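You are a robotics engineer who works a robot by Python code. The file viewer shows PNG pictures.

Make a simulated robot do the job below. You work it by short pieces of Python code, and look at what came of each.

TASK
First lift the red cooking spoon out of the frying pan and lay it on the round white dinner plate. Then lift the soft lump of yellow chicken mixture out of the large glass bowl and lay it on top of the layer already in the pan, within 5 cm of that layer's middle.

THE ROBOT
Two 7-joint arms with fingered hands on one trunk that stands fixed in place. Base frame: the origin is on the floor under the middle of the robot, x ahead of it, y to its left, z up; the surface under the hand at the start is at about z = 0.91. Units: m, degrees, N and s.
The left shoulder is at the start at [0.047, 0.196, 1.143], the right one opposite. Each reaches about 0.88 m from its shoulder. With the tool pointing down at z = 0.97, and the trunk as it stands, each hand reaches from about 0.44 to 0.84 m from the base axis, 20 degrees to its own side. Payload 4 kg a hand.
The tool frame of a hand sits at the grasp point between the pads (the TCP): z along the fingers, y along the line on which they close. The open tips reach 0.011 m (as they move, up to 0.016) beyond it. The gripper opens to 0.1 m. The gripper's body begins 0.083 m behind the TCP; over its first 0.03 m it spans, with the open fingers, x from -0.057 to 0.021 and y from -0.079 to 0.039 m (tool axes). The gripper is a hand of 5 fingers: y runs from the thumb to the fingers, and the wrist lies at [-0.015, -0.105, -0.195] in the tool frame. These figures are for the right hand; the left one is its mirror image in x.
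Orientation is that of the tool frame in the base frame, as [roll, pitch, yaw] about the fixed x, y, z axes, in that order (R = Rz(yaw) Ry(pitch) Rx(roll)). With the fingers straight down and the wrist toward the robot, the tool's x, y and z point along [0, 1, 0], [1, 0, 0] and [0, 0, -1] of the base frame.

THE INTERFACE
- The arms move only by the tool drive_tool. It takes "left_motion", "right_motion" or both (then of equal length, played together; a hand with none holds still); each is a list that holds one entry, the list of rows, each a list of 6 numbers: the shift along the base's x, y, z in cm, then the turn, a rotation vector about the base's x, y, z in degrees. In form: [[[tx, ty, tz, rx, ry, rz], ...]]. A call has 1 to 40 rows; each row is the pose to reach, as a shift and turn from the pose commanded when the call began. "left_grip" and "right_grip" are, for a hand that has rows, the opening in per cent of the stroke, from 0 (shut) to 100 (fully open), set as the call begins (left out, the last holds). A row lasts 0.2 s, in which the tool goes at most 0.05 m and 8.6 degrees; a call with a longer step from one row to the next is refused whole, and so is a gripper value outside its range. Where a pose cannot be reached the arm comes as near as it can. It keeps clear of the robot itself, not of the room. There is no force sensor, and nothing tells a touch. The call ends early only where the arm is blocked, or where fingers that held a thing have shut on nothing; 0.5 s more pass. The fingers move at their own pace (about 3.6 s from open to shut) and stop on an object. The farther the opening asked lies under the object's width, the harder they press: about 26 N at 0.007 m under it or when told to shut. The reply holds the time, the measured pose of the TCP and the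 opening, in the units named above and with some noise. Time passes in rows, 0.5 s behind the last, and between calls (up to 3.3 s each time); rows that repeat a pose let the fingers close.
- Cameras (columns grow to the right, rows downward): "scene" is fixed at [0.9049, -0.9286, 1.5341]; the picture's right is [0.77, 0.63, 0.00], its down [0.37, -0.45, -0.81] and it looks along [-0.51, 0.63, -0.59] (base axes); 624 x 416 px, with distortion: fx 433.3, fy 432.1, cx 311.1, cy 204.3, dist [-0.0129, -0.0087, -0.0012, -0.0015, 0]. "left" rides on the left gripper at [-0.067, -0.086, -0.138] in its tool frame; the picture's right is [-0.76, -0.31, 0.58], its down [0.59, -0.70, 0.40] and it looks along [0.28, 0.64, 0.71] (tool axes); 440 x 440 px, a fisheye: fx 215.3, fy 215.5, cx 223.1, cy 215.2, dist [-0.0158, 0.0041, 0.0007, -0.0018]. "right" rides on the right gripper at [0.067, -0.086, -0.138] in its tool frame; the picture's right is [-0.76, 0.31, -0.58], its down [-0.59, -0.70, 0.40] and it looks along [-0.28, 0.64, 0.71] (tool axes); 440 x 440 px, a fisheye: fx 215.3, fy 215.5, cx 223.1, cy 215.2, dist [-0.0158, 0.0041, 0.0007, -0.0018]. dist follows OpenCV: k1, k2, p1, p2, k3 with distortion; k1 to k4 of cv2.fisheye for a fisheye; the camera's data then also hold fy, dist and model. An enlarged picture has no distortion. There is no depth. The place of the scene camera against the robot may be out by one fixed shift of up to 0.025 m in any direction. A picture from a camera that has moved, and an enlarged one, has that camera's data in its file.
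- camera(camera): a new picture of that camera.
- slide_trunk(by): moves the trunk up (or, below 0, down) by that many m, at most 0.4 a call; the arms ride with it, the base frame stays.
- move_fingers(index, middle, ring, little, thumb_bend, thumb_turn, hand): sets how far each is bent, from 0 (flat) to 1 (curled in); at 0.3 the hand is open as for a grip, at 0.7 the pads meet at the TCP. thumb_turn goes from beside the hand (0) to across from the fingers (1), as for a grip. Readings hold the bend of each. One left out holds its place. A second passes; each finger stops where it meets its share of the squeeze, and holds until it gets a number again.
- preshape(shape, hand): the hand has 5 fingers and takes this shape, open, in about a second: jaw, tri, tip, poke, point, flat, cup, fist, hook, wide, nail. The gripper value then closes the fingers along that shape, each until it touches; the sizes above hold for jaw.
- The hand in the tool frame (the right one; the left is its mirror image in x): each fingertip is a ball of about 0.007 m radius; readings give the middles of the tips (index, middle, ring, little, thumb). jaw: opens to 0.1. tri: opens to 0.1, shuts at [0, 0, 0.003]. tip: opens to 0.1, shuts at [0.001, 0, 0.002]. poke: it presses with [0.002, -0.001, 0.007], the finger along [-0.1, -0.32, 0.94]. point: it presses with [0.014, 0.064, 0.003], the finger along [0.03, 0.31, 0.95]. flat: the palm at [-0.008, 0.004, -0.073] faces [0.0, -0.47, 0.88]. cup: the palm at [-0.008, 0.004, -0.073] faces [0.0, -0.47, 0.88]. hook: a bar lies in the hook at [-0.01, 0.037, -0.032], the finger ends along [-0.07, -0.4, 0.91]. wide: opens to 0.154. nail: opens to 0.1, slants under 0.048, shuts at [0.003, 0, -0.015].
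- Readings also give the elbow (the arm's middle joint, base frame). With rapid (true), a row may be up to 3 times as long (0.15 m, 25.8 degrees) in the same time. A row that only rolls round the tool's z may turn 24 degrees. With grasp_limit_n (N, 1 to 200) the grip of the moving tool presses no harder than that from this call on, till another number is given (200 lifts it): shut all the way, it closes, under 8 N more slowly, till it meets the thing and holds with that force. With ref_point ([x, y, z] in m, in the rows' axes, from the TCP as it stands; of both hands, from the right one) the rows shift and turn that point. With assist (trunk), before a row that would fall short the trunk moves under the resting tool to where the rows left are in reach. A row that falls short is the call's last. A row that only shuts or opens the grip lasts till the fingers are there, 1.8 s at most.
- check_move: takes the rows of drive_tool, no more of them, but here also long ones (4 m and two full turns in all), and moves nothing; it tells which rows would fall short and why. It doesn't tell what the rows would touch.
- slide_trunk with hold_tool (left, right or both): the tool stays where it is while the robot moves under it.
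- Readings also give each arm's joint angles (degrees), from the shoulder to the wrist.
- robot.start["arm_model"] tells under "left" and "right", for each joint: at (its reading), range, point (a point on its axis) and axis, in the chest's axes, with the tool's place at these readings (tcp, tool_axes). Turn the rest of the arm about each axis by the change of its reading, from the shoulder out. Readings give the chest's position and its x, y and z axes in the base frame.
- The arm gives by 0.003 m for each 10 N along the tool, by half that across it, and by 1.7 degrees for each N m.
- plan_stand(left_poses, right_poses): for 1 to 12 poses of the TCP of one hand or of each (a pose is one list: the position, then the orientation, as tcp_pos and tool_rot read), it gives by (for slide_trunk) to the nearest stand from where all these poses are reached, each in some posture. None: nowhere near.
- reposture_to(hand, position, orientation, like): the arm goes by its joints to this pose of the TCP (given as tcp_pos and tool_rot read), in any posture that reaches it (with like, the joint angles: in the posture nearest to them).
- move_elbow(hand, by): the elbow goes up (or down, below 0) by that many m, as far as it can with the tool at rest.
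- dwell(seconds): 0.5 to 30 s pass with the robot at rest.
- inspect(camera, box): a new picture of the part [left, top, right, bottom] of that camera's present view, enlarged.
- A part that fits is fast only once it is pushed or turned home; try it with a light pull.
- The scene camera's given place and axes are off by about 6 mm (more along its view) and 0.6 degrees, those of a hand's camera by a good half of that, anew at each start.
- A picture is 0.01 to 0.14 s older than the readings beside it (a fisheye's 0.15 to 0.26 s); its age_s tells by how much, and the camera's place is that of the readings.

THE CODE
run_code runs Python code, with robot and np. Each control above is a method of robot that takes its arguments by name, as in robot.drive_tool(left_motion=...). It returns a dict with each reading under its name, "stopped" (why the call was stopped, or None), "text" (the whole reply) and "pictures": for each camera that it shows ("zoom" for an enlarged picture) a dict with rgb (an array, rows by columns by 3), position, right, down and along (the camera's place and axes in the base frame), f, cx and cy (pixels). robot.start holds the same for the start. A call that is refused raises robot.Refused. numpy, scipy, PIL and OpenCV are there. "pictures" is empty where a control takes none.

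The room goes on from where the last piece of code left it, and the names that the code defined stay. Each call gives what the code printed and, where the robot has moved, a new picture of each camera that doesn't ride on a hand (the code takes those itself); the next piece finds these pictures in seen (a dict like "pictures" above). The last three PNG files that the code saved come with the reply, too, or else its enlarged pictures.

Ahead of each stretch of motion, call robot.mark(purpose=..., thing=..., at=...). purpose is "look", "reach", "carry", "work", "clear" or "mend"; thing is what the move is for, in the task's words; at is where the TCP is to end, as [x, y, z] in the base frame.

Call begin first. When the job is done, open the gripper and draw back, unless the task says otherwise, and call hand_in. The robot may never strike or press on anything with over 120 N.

Request:
begin()

```text
The code runs in /workdir/runs/start0.
clock: 0.0
left_tcp_pos: [0.5451, 0.0119, 1.1398]
left_tool_rot: [-180.0, 0.0, 90.0]
left_finger_gap: 0.0999
left_shape: jaw
left_bend: [0.3, 0.3, 0.3, 0.3, 0.3, 0.98]
left_fingertips: [[-0.0065, 0.0556, 0.0], [0.011, 0.0563, 0.0044], [0.0273, 0.0581, -0.0001], [0.0426, 0.0544, -0.0209], [-0.0005, -0.0579, 0.0028]]
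left_joint angles: [92.4, 17.3, -52.4, 100.6, 53.2, -115.2, 61.9]
left_elbow: [0.3804, 0.2741, 1.1454]
right_tcp_pos: [0.338, -0.4008, 1.2372]
right_tool_rot: [180.0, -0.2, 90.0]
right_finger_gap: 0.0999
right_shape: jaw
right_bend: [0.3, 0.3, 0.3, 0.3, 0.3, 0.98]
right_fingertips: [[0.006, 0.0555, 0.0], [-0.011, 0.0572, 0.0043], [-0.0278, 0.0571, 0.0003], [-0.0427, 0.0531, -0.0212], [0.0009, -0.0579, 0.0026]]
right_joint angles: [46.0, 121.3, -5.1, 114.8, 118.7, -76.9, 18.9]
right_elbow: [-0.0453, -0.4914, 1.2974]
trunk travel left (down, up): [-0.342, 0.405]
chest position: [0.0282, -0.0011, 1.1444]
chest axes: [[0.9958, -0.0001, -0.0919], [0.0001, 1.0, 0.0001], [0.0919, -0.0001, 0.9958]]
at 0 s; pictures: scene
```

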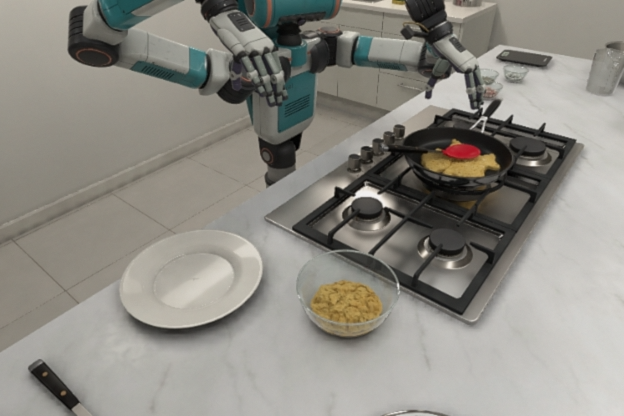

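```python
from PIL import Image
import json
print({k:(v if k not in('pictures',) else None) for k,v in robot.start.items()})
def save(p,name,scale=1):
    im=Image.fromarray(p['rgb'])
    if scale!=1: im=im.resize((int(im.width*scale),int(im.height*scale)),Image.LANCZOS)
    im.save(name)
P={}
r=robot.inspect(camera='scene',box=[370,85,540,215]); P['pan']=r['pictures']['zoom']; print({k:v for k,v in P['pan'].items() if k!='rgb'},P['pan']['rgb'].shape); save(P['pan'],'pan.png')
r=robot.camera(camera='left'); P['l0']=r['pictures']['left']; save(P['l0'],'l0.png',2)
r=robot.camera(camera='right'); P['r0']=r['pictures']['right']; save(P['r0'],'r0.png',2)
print({k:v for k,v in P['l0'].items() if k!='rgb'})
print({k:v for k,v in P['r0'].items() if k!='rgb'})
```

```text
{'stopped': None, 'text': 'clock: 0.0\nleft_tcp_pos: [0.5451, 0.0119, 1.1398]\nleft_tool_rot: [-180.0, 0.0, 90.0]\nleft_finger_gap: 0.0999\nleft_shape: jaw\nleft_bend: [0.3, 0.3, 0.3, 0.3, 0.3, 0.98]\nleft_fingertips: [[-0.0065, 0.0556, 0.0], [0.011, 0.0563, 0.0044], [0.0273, 0.0581, -0.0001], [0.0426, 0.0544, -0.0209], [-0.0005, -0.0579, 0.0028]]\nleft_joint angles: [92.4, 17.3, -52.4, 100.6, 53.2, -115.2, 61.9]\nleft_elbow: [0.3804, 0.2741, 1.1454]\nright_tcp_pos: [0.338, -0.4008, 1.2372]\nright_tool_rot: [180.0, -0.2, 90.0]\nright_finger_gap: 0.0999\nright_shape: jaw\nright_bend: [0.3, 0.3, 0.3, 0.3, 0.3, 0.98]\nright_fingertips: [[0.006, 0.0555, 0.0], [-0.011, 0.0572, 0.0043], [-0.0278, 0.0571, 0.0003], [-0.0427, 0.0531, -0.0212], [0.0009, -0.0579, 0.0026]]\nright_joint angles: [46.0, 121.3, -5.1, 114.8, 118.7, -76.9, 18.9]\nright_elbow: [-0.0453, -0.4914, 1.2974]\ntrunk travel left (down, up): [-0.342, 0.405]\nchest position: [0.0282, -0.0011, 1.1444]\nchest axes: [[0.9958, -0.0001, -0.0919], [0.0001, 1.0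, 0.0001], [0.0919, -0.0001, 0.9958]]', 'clock': 0.0, 'left_tcp_pos': [0.5451, 0.0119, 1.1398], 'left_tool_rot': [-180.0, 0.0, 90.0], 'left_finger_gap': 0.0999, 'left_shape': 'jaw', 'left_bend': [0.3, 0.3, 0.3, 0.3, 0.3, 0.98], 'left_fingertips': [[-0.0065, 0.0556, 0.0], [0.011, 0.0563, 0.0044], [0.0273, 0.0581, -0.0001], [0.0426, 0.0544, -0.0209], [-0.0005, -0.0579, 0.0028]], 'left_joint angles': [92.4, 17.3, -52.4, 100.6, 53.2, -115.2, 61.9], 'left_elbow': [0.3804, 0.2741, 1.1454], 'right_tcp_pos': [0.338, -0.4008, 1.2372], 'right_tool_rot': [180.0, -0.2, 90.0], 'right_finger_gap': 0.0999, 'right_shape': 'jaw', 'right_bend': [0.3, 0.3, 0.3, 0.3, 0.3, 0.98], 'right_fingertips': [[0.006, 0.0555, 0.0], [-0.011, 0.0572, 0.0043], [-0.0278, 0.0571, 0.0003], [-0.0427, 0.0531, -0.0212], [0.0009, -0.0579, 0.0026]], 'right_joint angles': [46.0, 121.3, -5.1, 114.8, 118.7, -76.9, 18.9], 'right_elbow': [-0.0453, -0.4914, 1.2974], 'trunk travel left (down, up)': [-0.342, 0.405], 'chest position': [0.0282, -0.0011, 1.1444], 'chest axes': [[0.9958, -0.0001, -0.0919], [0.0001, 1.0, 0.0001], [0.0919, -0.0001, 0.9958]], 'pictures': None, 'arm_model': {'left': {'at': [92.43, 17.26, -52.4, 100.58, 53.18, -115.17, 61.87], 'range': [[-66.0, 170.0], [-23.0, 147.0], [-147.0, 147.0], [2.0, 144.0], [-164.0, 164.0], [-115.0, 115.0], [-172.0, 172.0]], 'point': [[0.0196, 0.1253, 0.0002], [0.0196, 0.1963, 0.0002], [0.1178, 0.2269, 0.0044], [0.3533, 0.2752, 0.0331], [0.3861, 0.1989, 0.0988], [0.3926, 0.0269, 0.2284], [0.4296, 0.027, 0.1877]], 'axis': [[0.0, -1.0, 0.0001], [-0.0428, 0.0001, 0.9991], [-0.9541, -0.2967, -0.0408], [0.2148, -0.5828, -0.7838], [-0.0301, 0.7982, -0.6017], [-0.6527, -0.4716, -0.5929], [-0.6724, -0.0001, 0.7402]], 'slides': [False, False, False, False, False, False, False], 'tcp':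 [0.5152, 0.012, 0.0439], 'tool_axes': [[-0.0002, 1.0, 0.0], [0.9958, 0.0002, 0.0915], [0.0915, 0.0, -0.9958]]}, 'right': {'at': [46.05, 121.28, -5.12, 114.78, 118.66, -76.9, 18.91], 'range': [[-66.0, 170.0], [-23.0, 147.0], [-147.0, 147.0], [2.0, 144.0], [-164.0, 164.0], [-115.0, 115.0], [-172.0, 172.0]], 'point': [[0.0196, -0.1251, 0.0003], [0.0196, -0.1961, 0.0003], [-0.019, -0.284, 0.0374], [-0.0861, -0.4907, 0.1442], [-0.0024, -0.4829, 0.2084], [0.1773, -0.4148, 0.3058], [0.2143, -0.4147, 0.2651]], 'axis': [[0.0, -1.0, 0.0001], [-0.6938, -0.0001, -0.7202], [-0.374, -0.8546, 0.3604], [-0.5511, 0.5173, 0.6548], [0.834, 0.3162, 0.4521], [0.2407, -0.9459, 0.2175], [0.6725, 0.001, -0.7401]], 'slides': [False, False, False, False, False, False, False], 'tcp': [0.2999, -0.3996, 0.1214], 'tool_axes': [[-0.0008, 1.0, 0.0006], [0.9958, 0.0008, 0.0917], [0.0917, 0.0006, -0.9958]]}}}
{'position': array([ 0.9049, -0.9286,  1.5341]), 'right': array([0.7738, 0.6335, 0.    ]), 'down': array([ 0.3713, -0.4536, -0.8102]), 'along': array([-0.5132,  0.6269, -0.5862]), 'f': 1366.8, 'cx': -145.0, 'cy': 379.2, 'age_s': 0.039} (414, 624, 3)
{'position': array([ 0.4587, -0.0539,  1.2782]), 'right': array([-0.3061, -0.7573, -0.5769]), 'down': array([-0.7032,  0.5883, -0.3992]), 'along': array([ 0.6417,  0.2835, -0.7127]), 'f': 215.3, 'cx': 223.1, 'cy': 215.2, 'fy': 215.5, 'dist': array([-0.0158,  0.0041,  0.0007, -0.0018]), 'model': 'fisheye', 'age_s': 0.232}
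{'position': array([ 0.2506, -0.3353,  1.3746]), 'right': array([ 0.3092, -0.7562,  0.5766]), 'down': array([-0.7023, -0.5905, -0.3977]), 'along': array([ 0.6412, -0.282 , -0.7137]), 'f': 215.3, 'cx': 223.1, 'cy': 215.2, 'fy': 215.5, 'dist': array([-0.0158,  0.0041,  0.0007, -0.0018]), 'model': 'fisheye', 'age_s': 0.176}
at 0 s; pictures: pan.png, l0.png, r0.png
```

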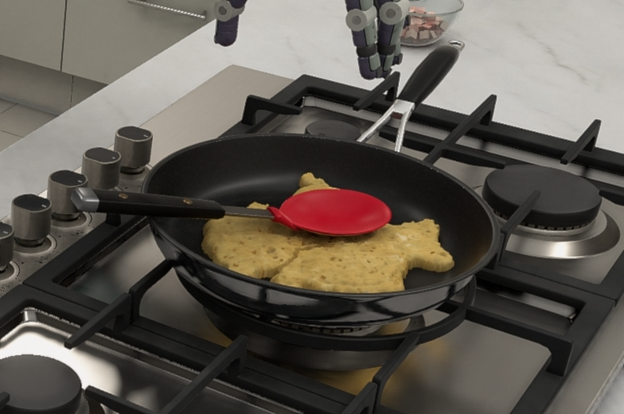

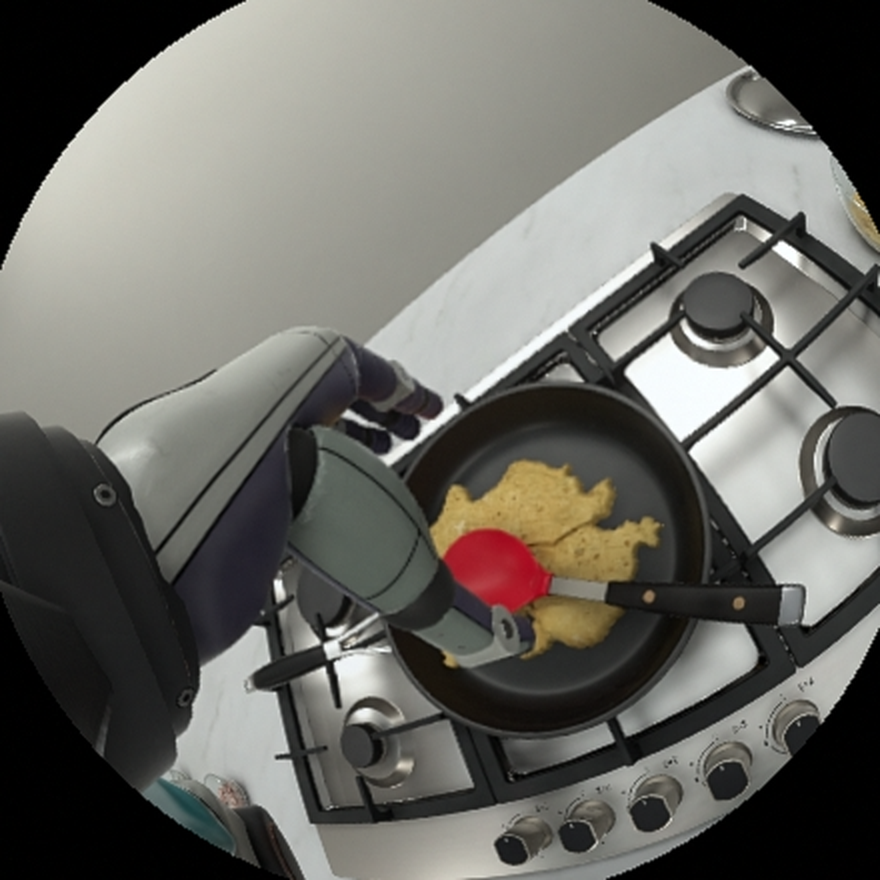

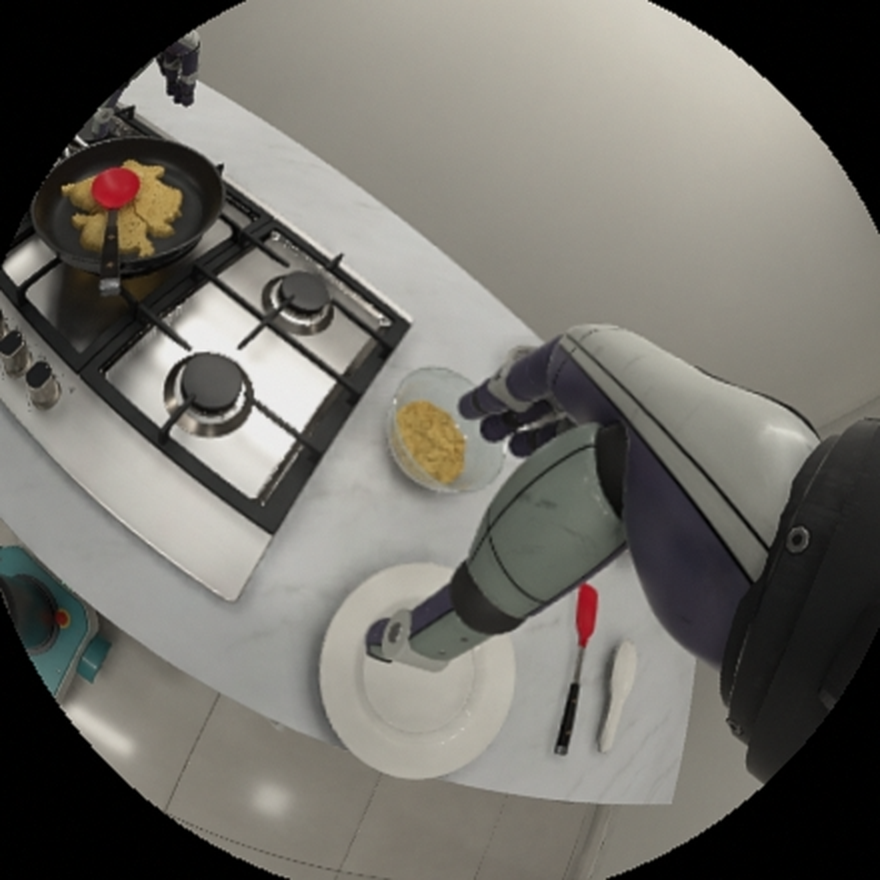

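```python
import cv2
from scipy.spatial.transform import Rotation as Rot
def ray(p,u,v):
    f=p['f']; fy=p.get('fy',f)
    K=np.array([[f,0,p['cx']],[0,fy,p['cy']],[0,0,1.]])
    pt=np.array([[[u,v]]],float)
    if p.get('model')=='fisheye':
        x=(u-p['cx'])/f;y=(v-p['cy'])/fy; rd=np.hypot(x,y); th=rd; k=p['dist']
        for i in range(20):
            th=rd/(1+k[0]*th**2+k[1]*th**4+k[2]*th**6+k[3]*th**8)
        d=np.array([x/rd*np.sin(th),y/rd*np.sin(th),np.cos(th)])
    elif p.get('dist') is not None:
        x,y=cv2.undistortPoints(pt,K,np.array(p['dist'],float))[0,0]; d=np.array([x,y,1])
    else:
        d=np.array([(u-p['cx'])/f,(v-p['cy'])/fy,1])
    w=d[0]*np.array(p['right'])+d[1]*np.array(p['down'])+d[2]*np.array(p['along'])
    return np.array(p['position'],float),w/np.linalg.norm(w)
def proj(p,X):
    d=np.array(X,float)-p['position']; c=np.array([d@p['right'],d@p['down'],d@p['along']])
    f=p['f']; fy=p.get('fy',f)
    if p.get('model')=='fisheye':
        r=np.hypot(c[0],c[1]); th=np.arctan2(r,c[2]); k=p['dist']
        rd=th*(1+k[0]*th**2+k[1]*th**4+k[2]*th**6+k[3]*th**8)
        return np.array([p['cx']+f*rd*c[0]/r,p['cy']+fy*rd*c[1]/r])
    x,y=c[0]/c[2],c[1]/c[2]
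    if p.get('dist') is not None:
        k1,k2,p1,p2,k3=p['dist']; r2=x*x+y*y; s=1+k1*r2+k2*r2**2+k3*r2**3
        x,y=x*s+2*p1*x*y+p2*(r2+2*x*x), y*s+p1*(r2+2*y*y)+2*p2*x*y
    return np.array([p['cx']+f*x,p['cy']+fy*y])
def onz(p,u,v,z):
    o,d=ray(p,u,v); return o+d*(z-o[2])/d[2]
def tri(*obs):
    A=np.zeros((3,3));b=np.zeros(3);R=[]
    for p,u,v in obs:
        o,d=ray(p,u,v);M=np.eye(3)-np.outer(d,d);A+=M;b+=M@o;R.append((o,M))
    X=np.linalg.solve(A,b)
    return X.round(4),[round(float(np.linalg.norm(M@(X-o))),4) for o,M in R]
def zoom(cam,box,name,scale=1):
    r=robot.inspect(camera=cam,box=box); P[name]=r['pictures']['zoom']; save(P[name],name+'.png',scale); print(name,P[name]['rgb'].shape); return P[name]
r=robot.camera(camera='scene'); P['s0']=r['pictures']['scene']; print({k:v for k,v in P['s0'].items() if k!='rgb'})
zoom('left',[190,180,420,380],'lz')
zoom('right',[5,55,125,160],'rz')
zoom('scene',[380,120,500,190],'sz')
```

```text
{'position': array([ 0.9049, -0.9286,  1.5341]), 'right': array([0.7738, 0.6335, 0.    ]), 'down': array([ 0.3713, -0.4536, -0.8102]), 'along': array([-0.5132,  0.6269, -0.5862]), 'f': 433.3, 'cx': 311.1, 'cy': 204.3, 'fy': 432.1, 'dist': array([-0.0129, -0.0087, -0.0012, -0.0015,  0.    ]), 'model': 'radial', 'age_s': 0.039}
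lz (440, 440, 3)
rz (440, 440, 3)
sz (414, 624, 3)
at 0 s; pictures: lz.png, rz.png, sz.png
```

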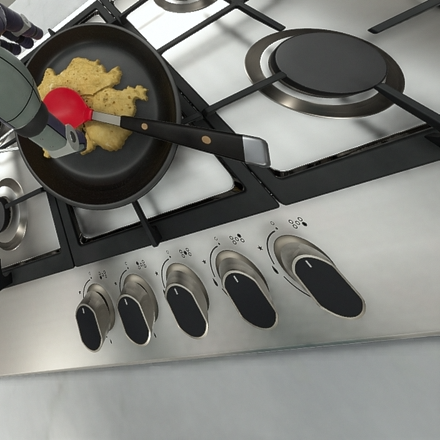

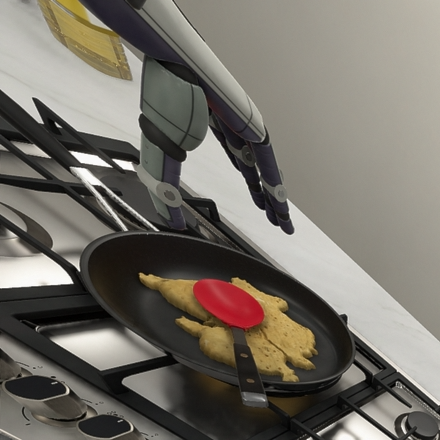

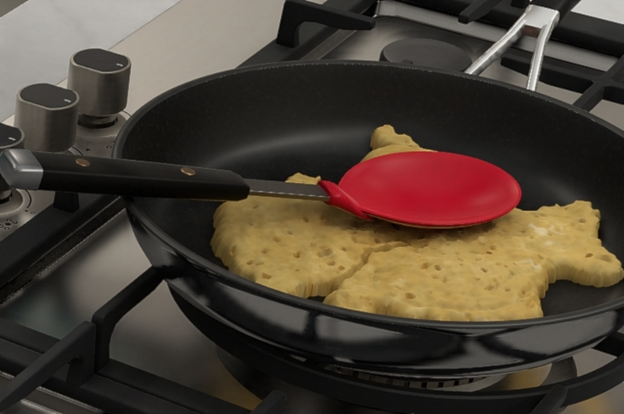

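```python
zoom('left',[300,255,410,345],'lz2',2)
zoom('right',[30,85,90,150],'rz2',2)
zoom('left',[200,215,340,345],'lz3',2)
for n in ['lz','lz2','rz','rz2']: print({k:v for k,v in P[n].items() if k!='rgb'})
print('rivet1',tri((P['sz'],82,163),(P['lz'],207,140),(P['rz'],251,381)))
print('rivet2',tri((P['sz'],188,171),(P['lz'],144,126),(P['rz'],244.5,355)))
```

```text
lz2 (440, 440, 3)
rz2 (440, 440, 3)
lz3 (440, 440, 3)
{'position': array([ 0.4587, -0.0539,  1.2782]), 'right': array([-0.3061, -0.7573, -0.5769]), 'down': array([-0.7032,  0.5883, -0.3992]), 'along': array([ 0.6417,  0.2835, -0.7127]), 'f': 184.5, 'cx': 44.2, 'cy': 44.2, 'age_s': 0.232}
{'position': array([ 0.4587, -0.0539,  1.2782]), 'right': array([-0.3061, -0.7573, -0.5769]), 'down': array([-0.7032,  0.5883, -0.3992]), 'along': array([ 0.6417,  0.2835, -0.7127]), 'f': 389.1, 'cx': -147.6, 'cy': -22.0, 'age_s': 0.232}
{'position': array([ 0.2506, -0.3353,  1.3746]), 'right': array([ 0.3092, -0.7562,  0.5766]), 'down': array([-0.7023, -0.5905, -0.3977]), 'along': array([ 0.6412, -0.282 , -0.7137]), 'f': 236.5, 'cx': 506.9, 'cy': 506.9, 'age_s': 0.176}
{'position': array([ 0.2506, -0.3353,  1.3746]), 'right': array([ 0.3092, -0.7562,  0.5766]), 'down': array([-0.7023, -0.5905, -0.3977]), 'along': array([ 0.6412, -0.282 , -0.7137]), 'f': 501.2, 'cx': 813.6, 'cy': 585.3, 'age_s': 0.176}
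rivet1 (array([ 0.4634, -0.0673,  1.0241]), [0.0048, 0.0036, 0.0026])
rivet2 (array([ 0.4984, -0.0235,  1.0128]), [0.0046, 0.0034, 0.0025])
at 0 s; pictures: lz2.png, rz2.png, lz3.png
```

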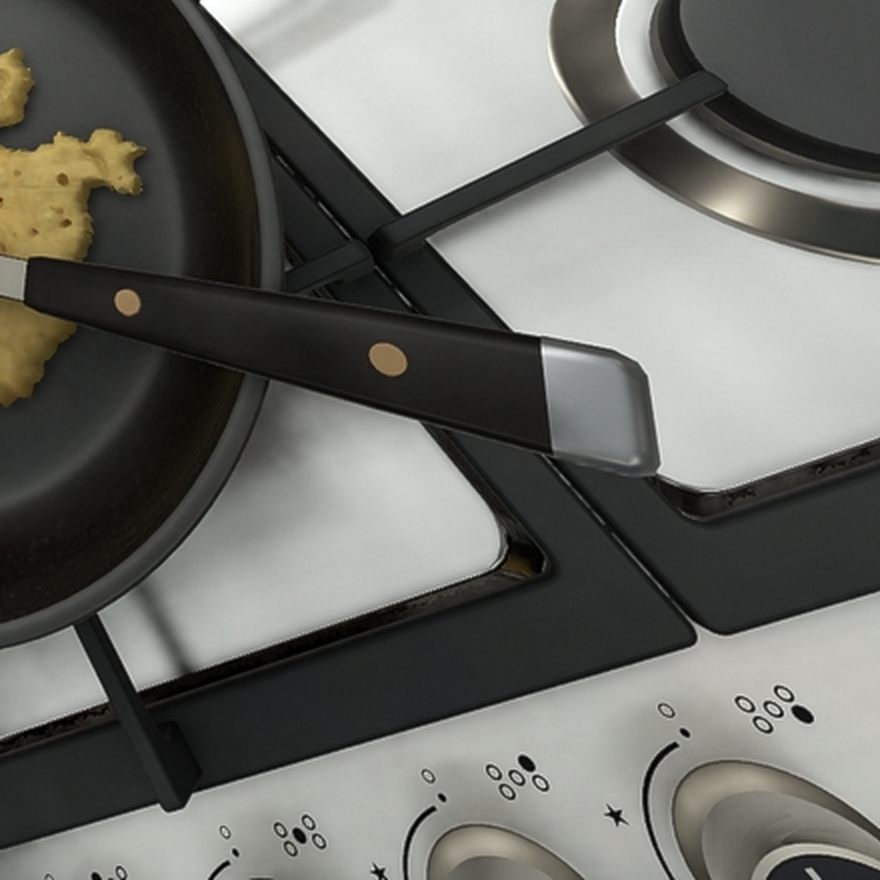

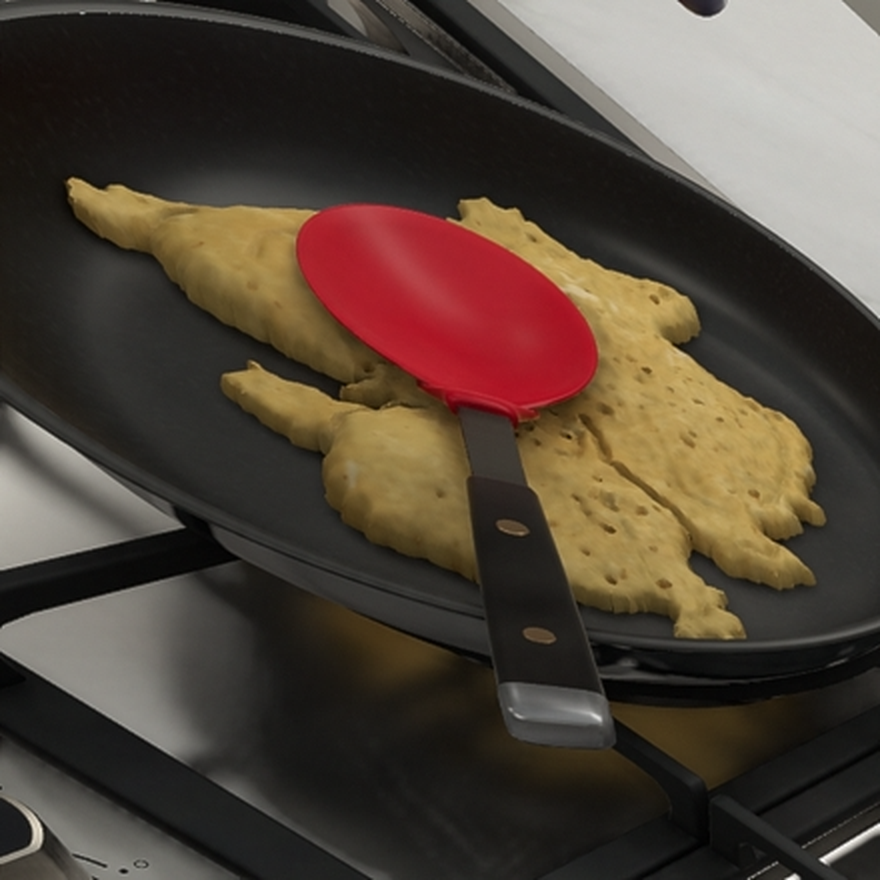

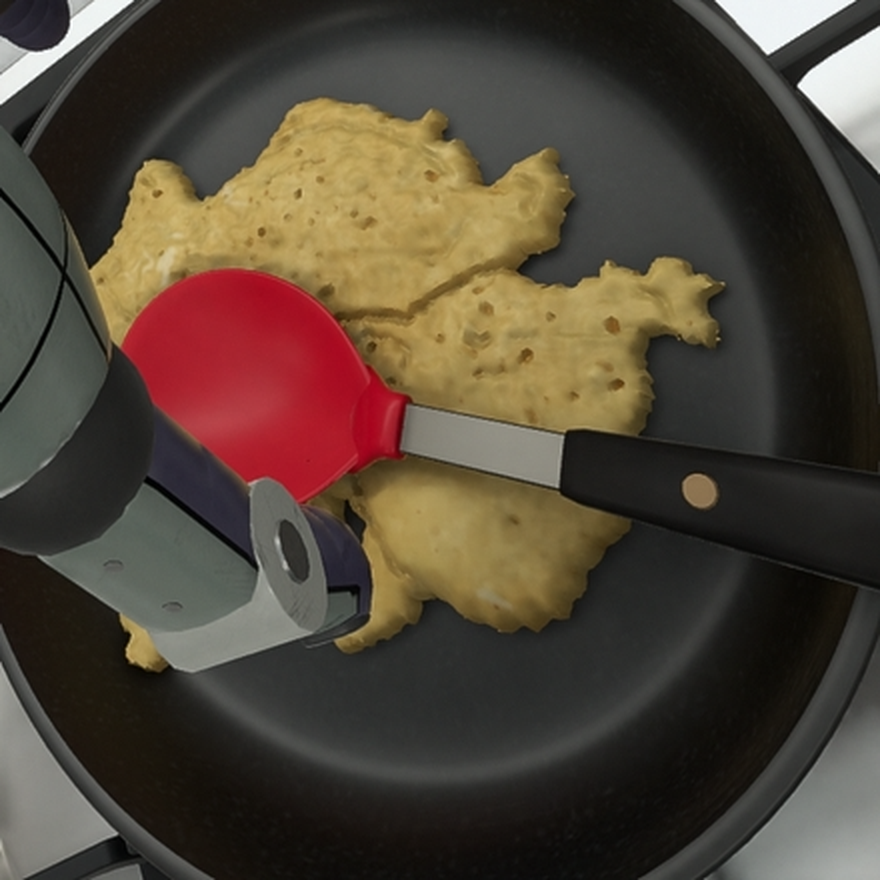

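```python
def h(n,u,v): return (P[n],u/2-0.25,v/2-0.25)
print('r1',tri(h('lz2',388,358),h('rz2',539,635)))
print('r2',tri(h('lz2',127,302),h('rz2',512,527)))
print('hs a',tri(h('lz2',27,257),h('rz2',530,487)), 'hs b',tri(h('lz2',25,302),h('rz2',470,477)))
print('cap a',tri(h('lz2',541,338),h('rz2',604,697)), 'cap b',tri(h('lz2',552,453),h('rz2',500,682)))
print('end a',tri(h('lz2',643,362),h('rz2',612,740)), 'end b',tri(h('lz2',658,473),h('rz2',508,728)))
print('neck a',tri(h('lz3',407,404),h('rz2',514,418)), 'b',tri(h('lz3',402,453),h('rz2',458,407)))
print('poreA',tri(h('lz3',612,325),h('rz2',664,583)))
print('poreB',tri(h('lz3',526,355),h('rz2',611,528)))
print('poreC',tri(h('lz3',617,384),h('rz2',613,579)))
print('poreD',tri(h('lz3',431,175),h('rz2',753,495)))
print('poreE',tri(h('lz3',158,192),h('rz2',655,299)))
zoom('scene',[280,240,420,345],'sb',1.5)
zoom('right',[185,178,260,253],'rb',2)
zoom('scene',[105,215,280,340],'sp',1.5)
```

```text
r1 (array([ 0.4615, -0.0684,  1.0237]), [0.0012, 0.0012])
r2 (array([ 0.4961, -0.025 ,  1.0121]), [0.0014, 0.0014])
hs a (array([ 0.5207, -0.0053,  1.0021]), [0.0014, 0.0014]) hs b (array([0.5095, 0.0026, 1.0022]), [0.0011, 0.0011])
cap a (array([ 0.4546, -0.0944,  1.0269]), [0.0014, 0.0014]) cap b (array([ 0.4379, -0.0806,  1.0285]), [0.0014, 0.0014])
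end a (array([ 0.4451, -0.1053,  1.0246]), [0.0013, 0.0013]) end b (array([ 0.4291, -0.0921,  1.0259]), [0.0004, 0.0004])
neck a (array([0.5475, 0.0288, 0.9923]), [0.0023, 0.0023]) b (array([0.5369, 0.0364, 0.9924]), [0.0018, 0.0018])
poreA (array([ 0.5446, -0.0253,  0.9702]), [0.0016, 0.0016])
poreB (array([ 0.5484, -0.002 ,  0.973 ]), [0.0019, 0.0019])
poreC (array([ 0.5314, -0.0181,  0.9707]), [0.0018, 0.0018])
poreD (array([ 0.6086, -0.0049,  0.9712]), [0.0013, 0.0013])
poreE (array([0.6613, 0.0833, 0.9729]), [0.0016, 0.0016])
sb (414, 624, 3)
rb (440, 440, 3)
sp (414, 624, 3)
at 0 s; pictures: sb.png, rb.png, sp.png
```

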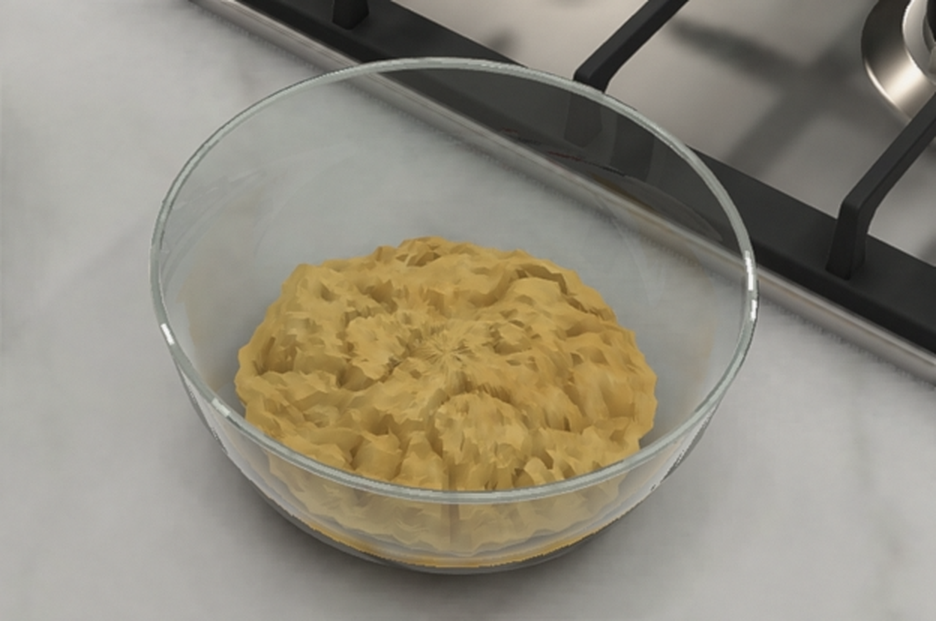

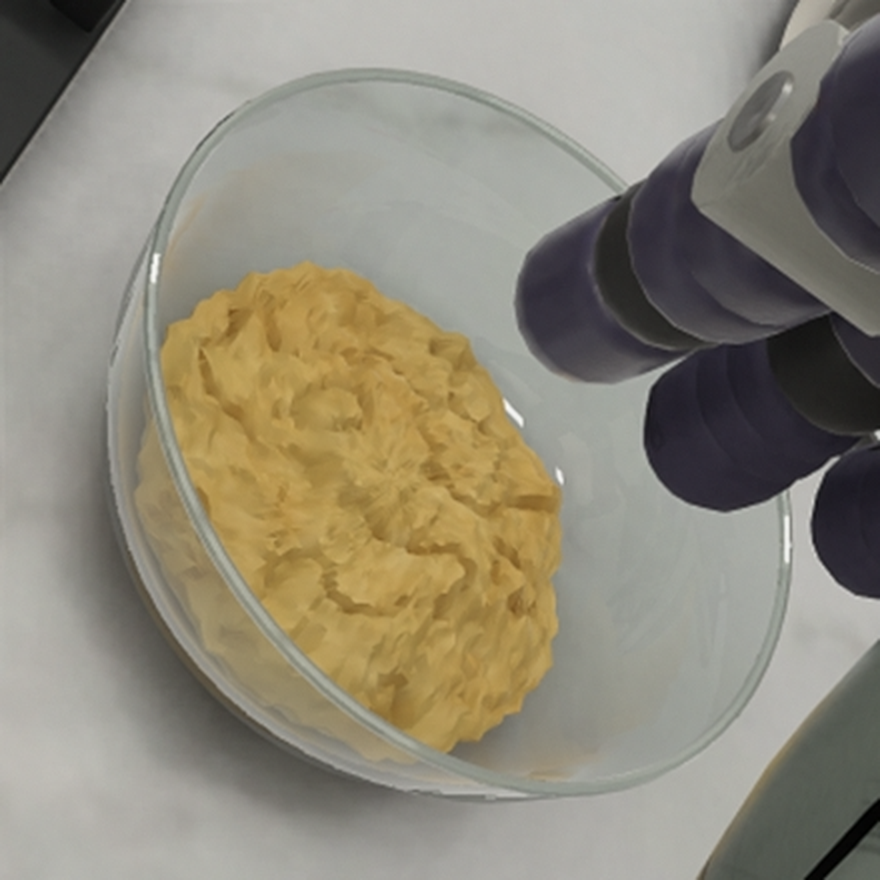

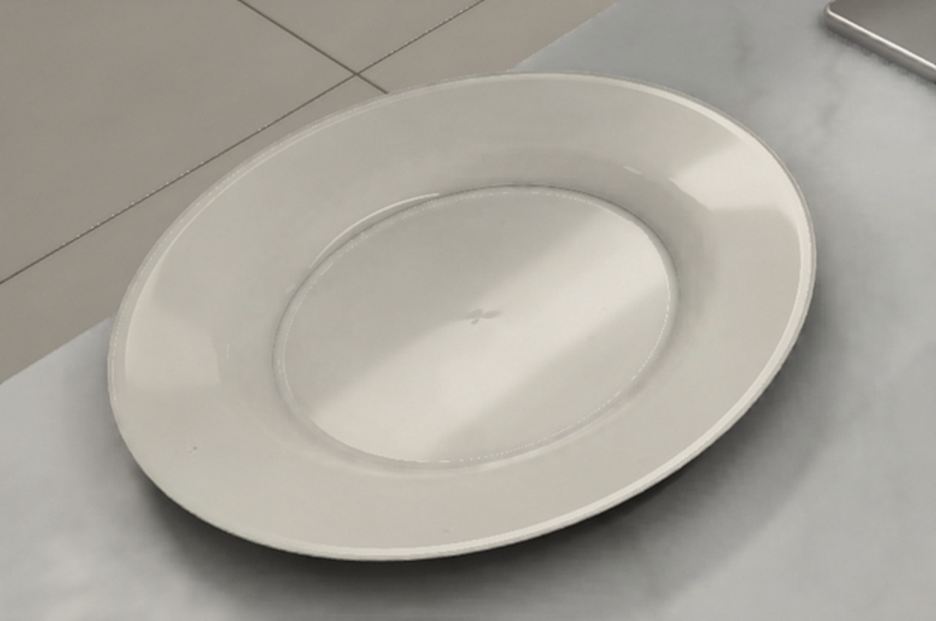

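```python
from scipy.optimize import least_squares
def s15(n,u,v): return (P[n],(u+.5)/1.5-.5,(v+.5)/1.5-.5)
def fitcircle(obs,x0,fixz=None):
    def res(x):
        z=x[2] if fixz is None else fixz
        return [np.linalg.norm(onz(p,u,v,z)[:2]-x[:2])-x[3] for p,u,v in obs]+[1e-6*(x[2]-x0[2])]
    s=least_squares(res,x0); return s.x.round(4),np.abs(s.fun).max().round(4)
bowl_s=[s15('sb',*q) for q in [(151,270),(165,195),(215,130),(300,83),(440,58),(560,77),(660,130),(730,205),(758,290),(735,370),(670,440),(580,487),(450,503),(330,480),(230,420),(170,345)]]
bowl_r=[h('rb',*q) for q in [(375,68),(280,88),(200,145),(155,230),(143,330),(160,450),(215,570),(300,680),(400,750),(500,788),(600,792),(700,750),(765,660),(792,550),(600,165),(490,95)]]
print('bowl',fitcircle(bowl_s+bowl_r,[.6,-.45,1.0,.08]))
plate_s=[s15('sp',*q) for q in [(108,370),(135,275),(220,180),(350,105),(520,71),(650,85),(760,140),(816,250),(790,355),(690,460),(550,530),(380,560),(250,540),(150,480)]]
plate_r=[h('r0',*q) for q in [(320,665),(335,612),(380,571),(425,562),(514,670),(503,725),(470,762),(415,778),(365,762),(332,722)]]
print('plate',fitcircle(plate_s+plate_r,[.35,-.55,.93,.12]))
pin_s=[s15('sp',*q) for q in [(277,355),(310,275),(400,210),(530,185),(630,215),(677,290),(650,375),(560,440),(440,465),(330,440)]]
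pin_r=[h('r0',*q) for q in [(364,680),(380,718),(420,735),(460,718),(476,680)]]
print('plate in',fitcircle(pin_s+pin_r,[.35,-.55,.93,.07]))
pan_l=[h('l0',*q) for q in [(560,381),(480,400),(420,460),(390,640),(430,700),(520,737),(610,715),(680,650),(711,540),(690,455),(630,400)]]
pan_r=[h('r0',*q) for q in [(32,210),(55,167),(130,137),(195,152),(226,195),(200,236),(150,258),(70,258)]]
pan_s=[(P['pan'],*q) for q in [(142,190),(170,155),(280,133),(380,146),(460,185),(499,235),(470,275),(400,297),(300,296),(220,274),(165,235)]]
print('pan',fitcircle(pan_l+pan_r,[.58,.05,1.0,.13]),fitcircle(pan_l+pan_r+pan_s,[.58,.05,1.0,.13]))
print('lump pole',tri(s15('sb',445,352),h('rb',398,474)))
zoom('right',[150,270,270,400],'rp',2)
zoom('right',[60,110,220,310],'rs',2)
zoom('scene',[255,150,510,330],'ss',2)
```

```text
bowl (array([ 0.617 , -0.4907,  0.9862,  0.0885]), np.float64(0.0082))
plate (array([ 0.3394, -0.6098,  0.9322,  0.1354]), np.float64(0.0093))
plate in (array([ 0.3413, -0.6099,  0.9157,  0.0809]), np.float64(0.0118))
pan (array([0.5749, 0.041 , 1.0037, 0.1357]), np.float64(0.0033)) (array([0.5755, 0.0422, 1.0069, 0.1353]), np.float64(0.0091))
lump pole (array([ 0.6199, -0.492 ,  0.9482]), [0.0064, 0.0064])
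rp (440, 440, 3)
rs (440, 440, 3)
ss (414, 624, 3)
at 0 s; pictures: rp.png, rs.png, ss.png
```

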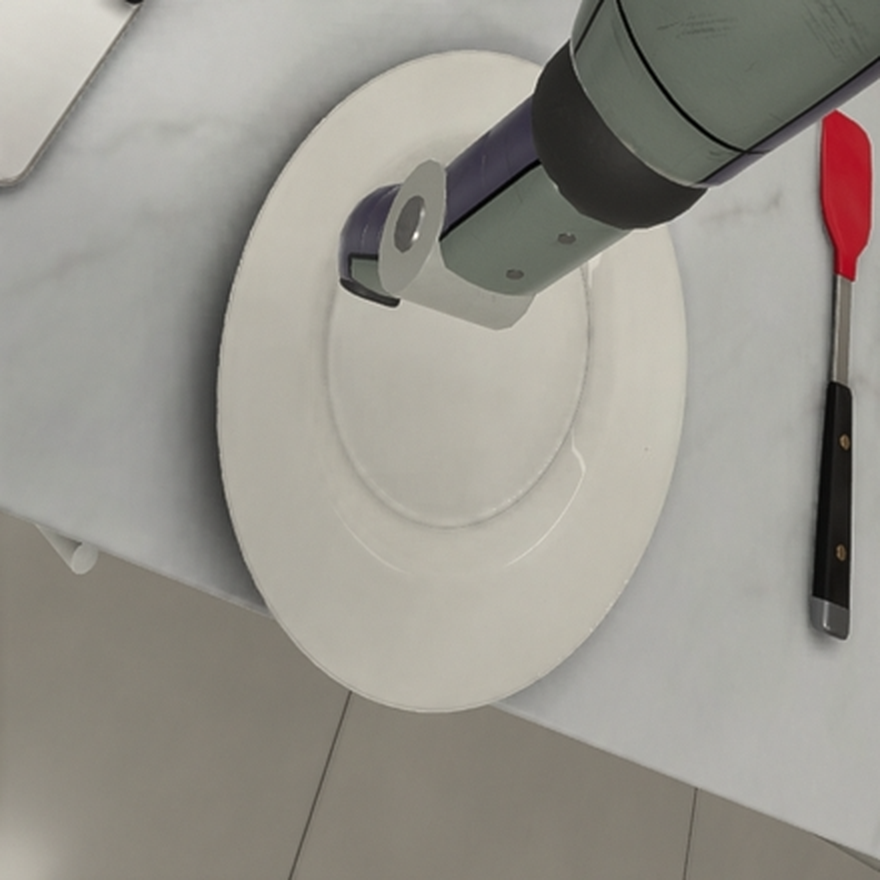

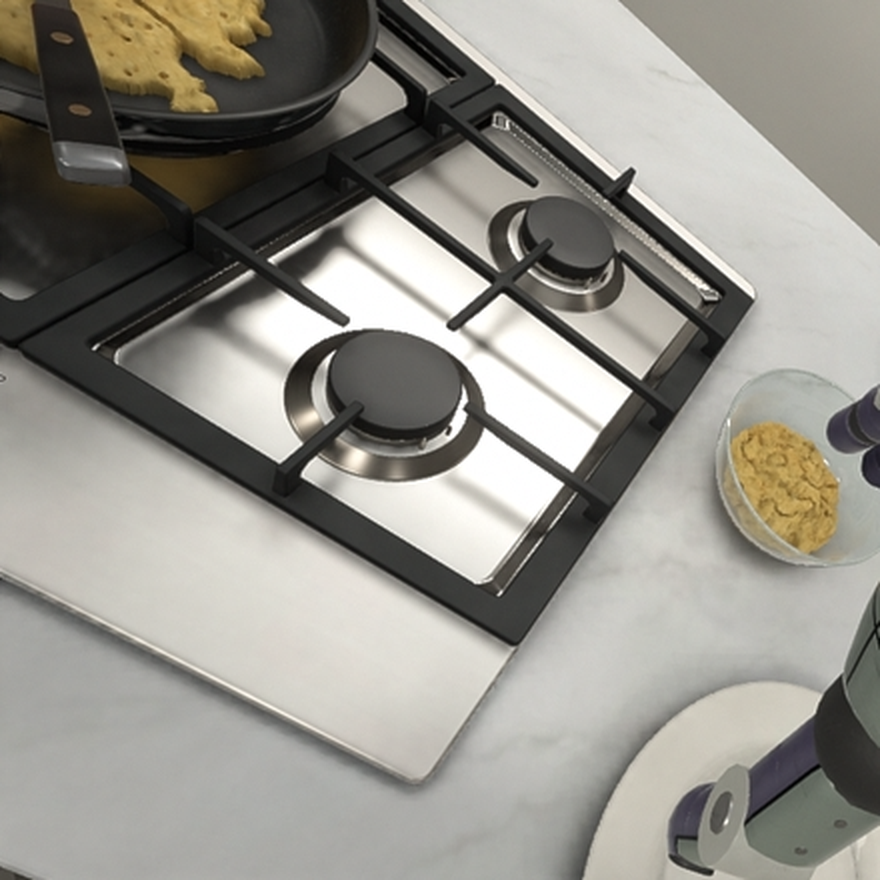

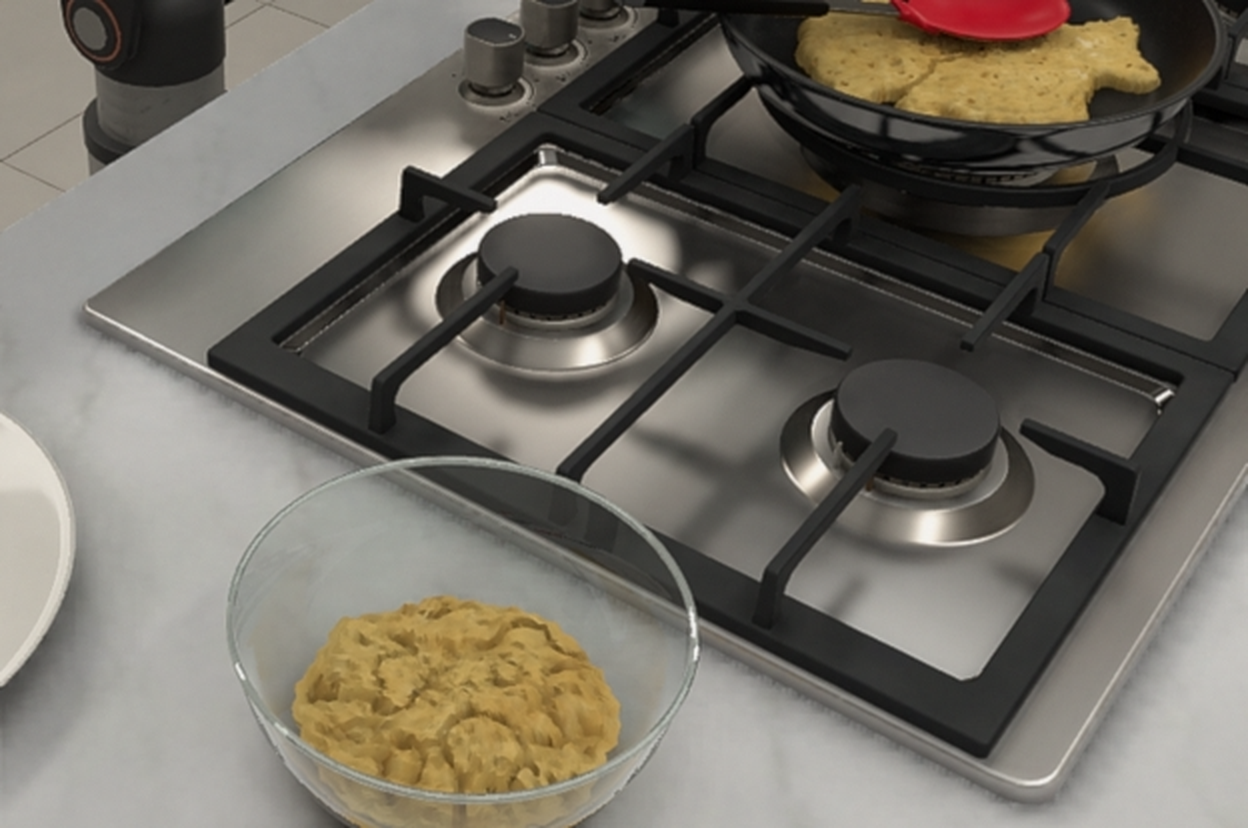

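```python
def camof(p):
    if np.allclose(p['position'],[0.9049,-0.9286,1.5341]): return 'scene'
    return p['cam']
for n,p in P.items():
    p['cam']={'l':'left','r':'right'}.get(n[0],'scene')
COR={c:np.zeros(6) for c in ['scene','left','right']}
def cor(p,C=None):
    c=(C or COR)[p['cam']]
    R=np.array([p['right'],p['down'],p['along']]).T
    q=dict(p); q['position']=np.array(p['position'])+R@c[:3]
    R2=R@Rot.from_rotvec(c[3:]).as_matrix()
    q['right'],q['down'],q['along']=R2.T
    return q
M={
'stovec':[h('ss',85,305),h('rs',422,778)],
'g1':[h('ss',208,352),h('rs',513,642)],
'g2':[h('ss',987,742),h('rs',752,299)],
'cross':[h('ss',735,303),h('rs',500,279),h('l0',790,355)],
't1':[h('ss',512,271),h('rs',469,407)],
't2':[h('ss',494,203),h('rs',361,404)],
't3':[h('ss',602,197),h('rs',347,319),h('lz2',718,79)],
't4':[h('ss',631,262),h('rs',450,324)],
't5':[h('ss',850,351),h('rs',550,242)],
't6':[h('ss',890,432),h('rs',622,253)],
't7':[h('ss',967,343),h('rs',536,182)],
'speck':[s15('sp',195,449),h('rp',647,450)],
'pole':[s15('sb',445,352),h('rb',398,474)],
'r1':[h('lz2',388,358),h('rz2',539,635),(P['sz'],82,163)],
'r2':[h('lz2',127,302),h('rz2',512,527),(P['sz'],188,171)],
'pA':[h('lz3',612,325),h('rz2',664,583)],
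'pB':[h('lz3',526,355),h('rz2',611,528)],
'pD':[h('lz3',431,175),h('rz2',753,495)],
'pE':[h('lz3',158,192),h('rz2',655,299)],
}
def BA():
    global COR
    names=list(M); X0=np.concatenate([np.zeros(18)]+[tri(*M[n])[0] for n in names])
    def res(x):
        C={'scene':x[:6],'left':x[6:12],'right':x[12:18]}; r=[]
        for i,n in enumerate(names):
            X=x[18+3*i:21+3*i]
            for p,u,v in M[n]:
                o,d=ray(cor(p,C),u,v); e=X-o; L=np.linalg.norm(e)
                r+=list(np.cross(e/L,d)/0.0015)
        r+=list(x[:3]/.012)+list(x[3:6]/np.radians(.45))
        for k in (6,12): r+=list(x[k:k+3]/.0025)+list(x[k+3:k+6]/np.radians(.25))
        return r
    s=least_squares(res,X0,loss='soft_l1',f_scale=1.5); x=s.x
    COR={'scene':x[:6],'left':x[6:12],'right':x[12:18]}
    for c in COR: print(c,COR[c][:3].round(4),np.degrees(COR[c][3:]).round(2))
    for n in names: print(n,ctri(*M[n]))
def cc(obs): return [(cor(p),u,v) for p,u,v in obs]
def ctri(*obs): return tri(*cc(obs))
BA()
print('bowl',fitcircle(cc(bowl_s+bowl_r),[.6,-.45,1.0,.08]))
plate_r=[h('rp',*q) for q in [(217,410),(235,270),(300,140),(390,68),(470,49),(688,370),(665,500),(600,630),(500,702),(420,712),(330,675),(250,570)]]
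print('plate',fitcircle(cc(plate_s+plate_r),[.35,-.55,.93,.12]))
pin_r=[h('rp',*q) for q in [(328,360),(345,450),(390,508),(450,527),(520,503),(570,430),(588,340)]]
print('plate in',fitcircle(cc(pin_s+pin_r),[.35,-.55,.93,.07]))
print('pan',fitcircle(cc(pan_l+pan_r+pan_s),[.58,.05,1.0,.13]))
print('hs a',ctri(h('lz2',27,257),h('rz2',530,487)), 'hs b',ctri(h('lz2',25,302),h('rz2',470,477)))
print('cap a',ctri(h('lz2',541,338),h('rz2',604,697)), 'cap b',ctri(h('lz2',552,453),h('rz2',500,682)))
print('end a',ctri(h('lz2',643,362),h('rz2',612,740)), 'end b',ctri(h('lz2',658,473),h('rz2',508,728)))
print('neck a',ctri(h('lz3',407,404),h('rz2',514,418)), 'b',ctri(h('lz3',402,453),h('rz2',458,407)))
```

```text
scene [-0.0104  0.      0.0019] [0.16 0.06 0.9 ]
left [ 0.0001 -0.0008  0.0006] [ 0.01 -0.05 -0.05]
right [-0.0004 -0.     -0.0007] [ 0.18 -0.07 -0.09]
stovec (array([ 0.3023, -0.3782,  0.9196]), [0.0, 0.0])
g1 (array([ 0.3853, -0.3766,  0.9287]), [0.0005, 0.0005])
g2 (array([ 0.7814, -0.3787,  0.933 ]), [0.0003, 0.0003])
cross (array([ 0.585 , -0.2225,  0.9598]), [0.0004, 0.0008, 0.0007])
t1 (array([ 0.4867, -0.2666,  0.9592]), [0.0006, 0.0006])
t2 (array([ 0.4474, -0.224 ,  0.96  ]), [0.0005, 0.0005])
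t3 (array([ 0.4879, -0.1826,  0.9585]), [0.0008, 0.0008, 0.0007])
t4 (array([ 0.5288, -0.223 ,  0.959 ]), [0.0005, 0.0005])
t5 (array([ 0.6447, -0.2243,  0.9599]), [0.0007, 0.0007])
t6 (array([ 0.6843, -0.2671,  0.9614]), [0.0005, 0.0005])
t7 (array([ 0.685 , -0.1852,  0.9605]), [0.0002, 0.0002])
speck (array([ 0.3194, -0.7262,  0.936 ]), [0.0003, 0.0003])
pole (array([ 0.6135, -0.4935,  0.9503]), [0.0003, 0.0003])
r1 (array([ 0.4613, -0.068 ,  1.0247]), [0.0004, 0.0003, 0.0005])
r2 (array([ 0.4958, -0.0246,  1.0132]), [0.0001, 0.0003, 0.0003])
pA (array([ 0.5439, -0.025 ,  0.9725]), [0.0001, 0.0001])
pB (array([ 0.5475, -0.0019,  0.9754]), [0.0004, 0.0004])
pD (array([ 0.6067, -0.0052,  0.9747]), [0.0001, 0.0001])
pE (array([0.6576, 0.0814, 0.9779]), [0.0001, 0.0001])
bowl (array([ 0.6119, -0.4928,  0.9882,  0.0881]), np.float64(0.0022))
plate (array([ 0.3331, -0.6107,  0.9379,  0.1348]), np.float64(0.0025))
plate in (array([ 0.3329, -0.6104,  0.9198,  0.0782]), np.float64(0.0022))
pan (array([0.5747, 0.0413, 1.0046, 0.1356]), np.float64(0.0032))
hs a (array([ 0.5201, -0.0051,  1.004 ]), [0.0002, 0.0002]) hs b (array([0.509 , 0.0029, 1.0039]), [0.0005, 0.0005])
cap a (array([ 0.4547, -0.0938,  1.0279]), [0.0, 0.0]) cap b (array([ 0.438 , -0.08  ,  1.0293]), [0.0, 0.0])
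end a (array([ 0.4453, -0.1046,  1.0255]), [0.0, 0.0]) end b (array([ 0.4293, -0.0915,  1.0267]), [0.001, 0.001])
neck a (array([0.5466, 0.0287, 0.9945]), [0.0007, 0.0007]) b (array([0.5361, 0.0363, 0.9944]), [0.0002, 0.0002])
at 0 s; pictures: none, as the robot has not moved
```

```python
from PIL import ImageDraw
def projN(p,X):
    d=X-p['position']; c=np.stack([d@p['right'],d@p['down'],d@p['along']],-1)
    f=p['f']; fy=p.get('fy',f)
    if p.get('model')=='fisheye':
        r=np.hypot(c[...,0],c[...,1]); th=np.arctan2(r,c[...,2]); k=p['dist']
        rd=th*(1+k[0]*th**2+k[1]*th**4+k[2]*th**6+k[3]*th**8)
        return np.stack([p['cx']+f*rd*c[...,0]/r,p['cy']+fy*rd*c[...,1]/r],-1)
    x,y=c[...,0]/c[...,2],c[...,1]/c[...,2]
    if p.get('dist') is not None:
        k1,k2,p1,p2,k3=p['dist']; r2=x*x+y*y; s=1+k1*r2+k2*r2**2+k3*r2**3
        x,y=x*s+2*p1*x*y+p2*(r2+2*x*x), y*s+p1*(r2+2*y*y)+2*p2*x*y
    return np.stack([p['cx']+f*x,p['cy']+fy*y],-1)
def ortho(p,c,z,half,N=700,step=0.02,marks=()):
    # up = +x, left = +y
    g=np.linspace(half,-half,N); X=np.stack([c[0]+g[:,None]+0*g[None,:],c[1]+0*g[:,None]+g[None,:],np.full((N,N),z)],-1)
    uv=projN(cor(p),X).astype(np.float32)
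    im=Image.fromarray(cv2.remap(p['rgb'],uv[...,0],uv[...,1],cv2.INTER_CUBIC)); d=ImageDraw.Draw(im,'RGBA')
    s=(N-1)/(2*half)
    for x in np.arange(np.ceil((c[0]-half)/step)*step,c[0]+half,step):
        v=(c[0]+half-x)*s; d.line([(0,v),(N,v)],fill=(0,120,255,70)); d.text((0,v),f'{x:.2f}',fill=(255,0,255,255))
    for y in np.arange(np.ceil((c[1]-half)/step)*step,c[1]+half,step):
        u=(c[1]+half-y)*s; d.line([(u,0),(u,N)],fill=(0,120,255,70)); d.text((u,0),f'{y:.2f}',fill=(255,0,255,255))
    for m in marks:
        u=(c[1]+half-m[1])*s; v=(c[0]+half-m[0])*s; r=(m[2] if len(m)>2 else .002)*s; d.ellipse([u-r,v-r,u+r,v+r],outline=(0,255,0,255))
    return im
def side(ims,name):
    W=sum(i.width for i in ims);H=max(i.height for i in ims);o=Image.new('RGB',(W,H));x=0
    for i in ims:o.paste(i,(x,0));x+=i.width
    o.save(name)
side([ortho(P['sb'],(.612,-.493),.935,.1),ortho(P['rb'],(.612,-.493),.935,.1)],'ob.png')
side([ortho(P['pan'],(.575,.04),.973,.15),ortho(P['rz2'],(.575,.04),.973,.15)],'op.png')
side([ortho(P['sz'],(.575,.04),.992,.15),ortho(P['rz2'],(.575,.04),.992,.15)],'os.png')
```

```text
at 0 s; pictures: ob.png, op.png, os.png
```

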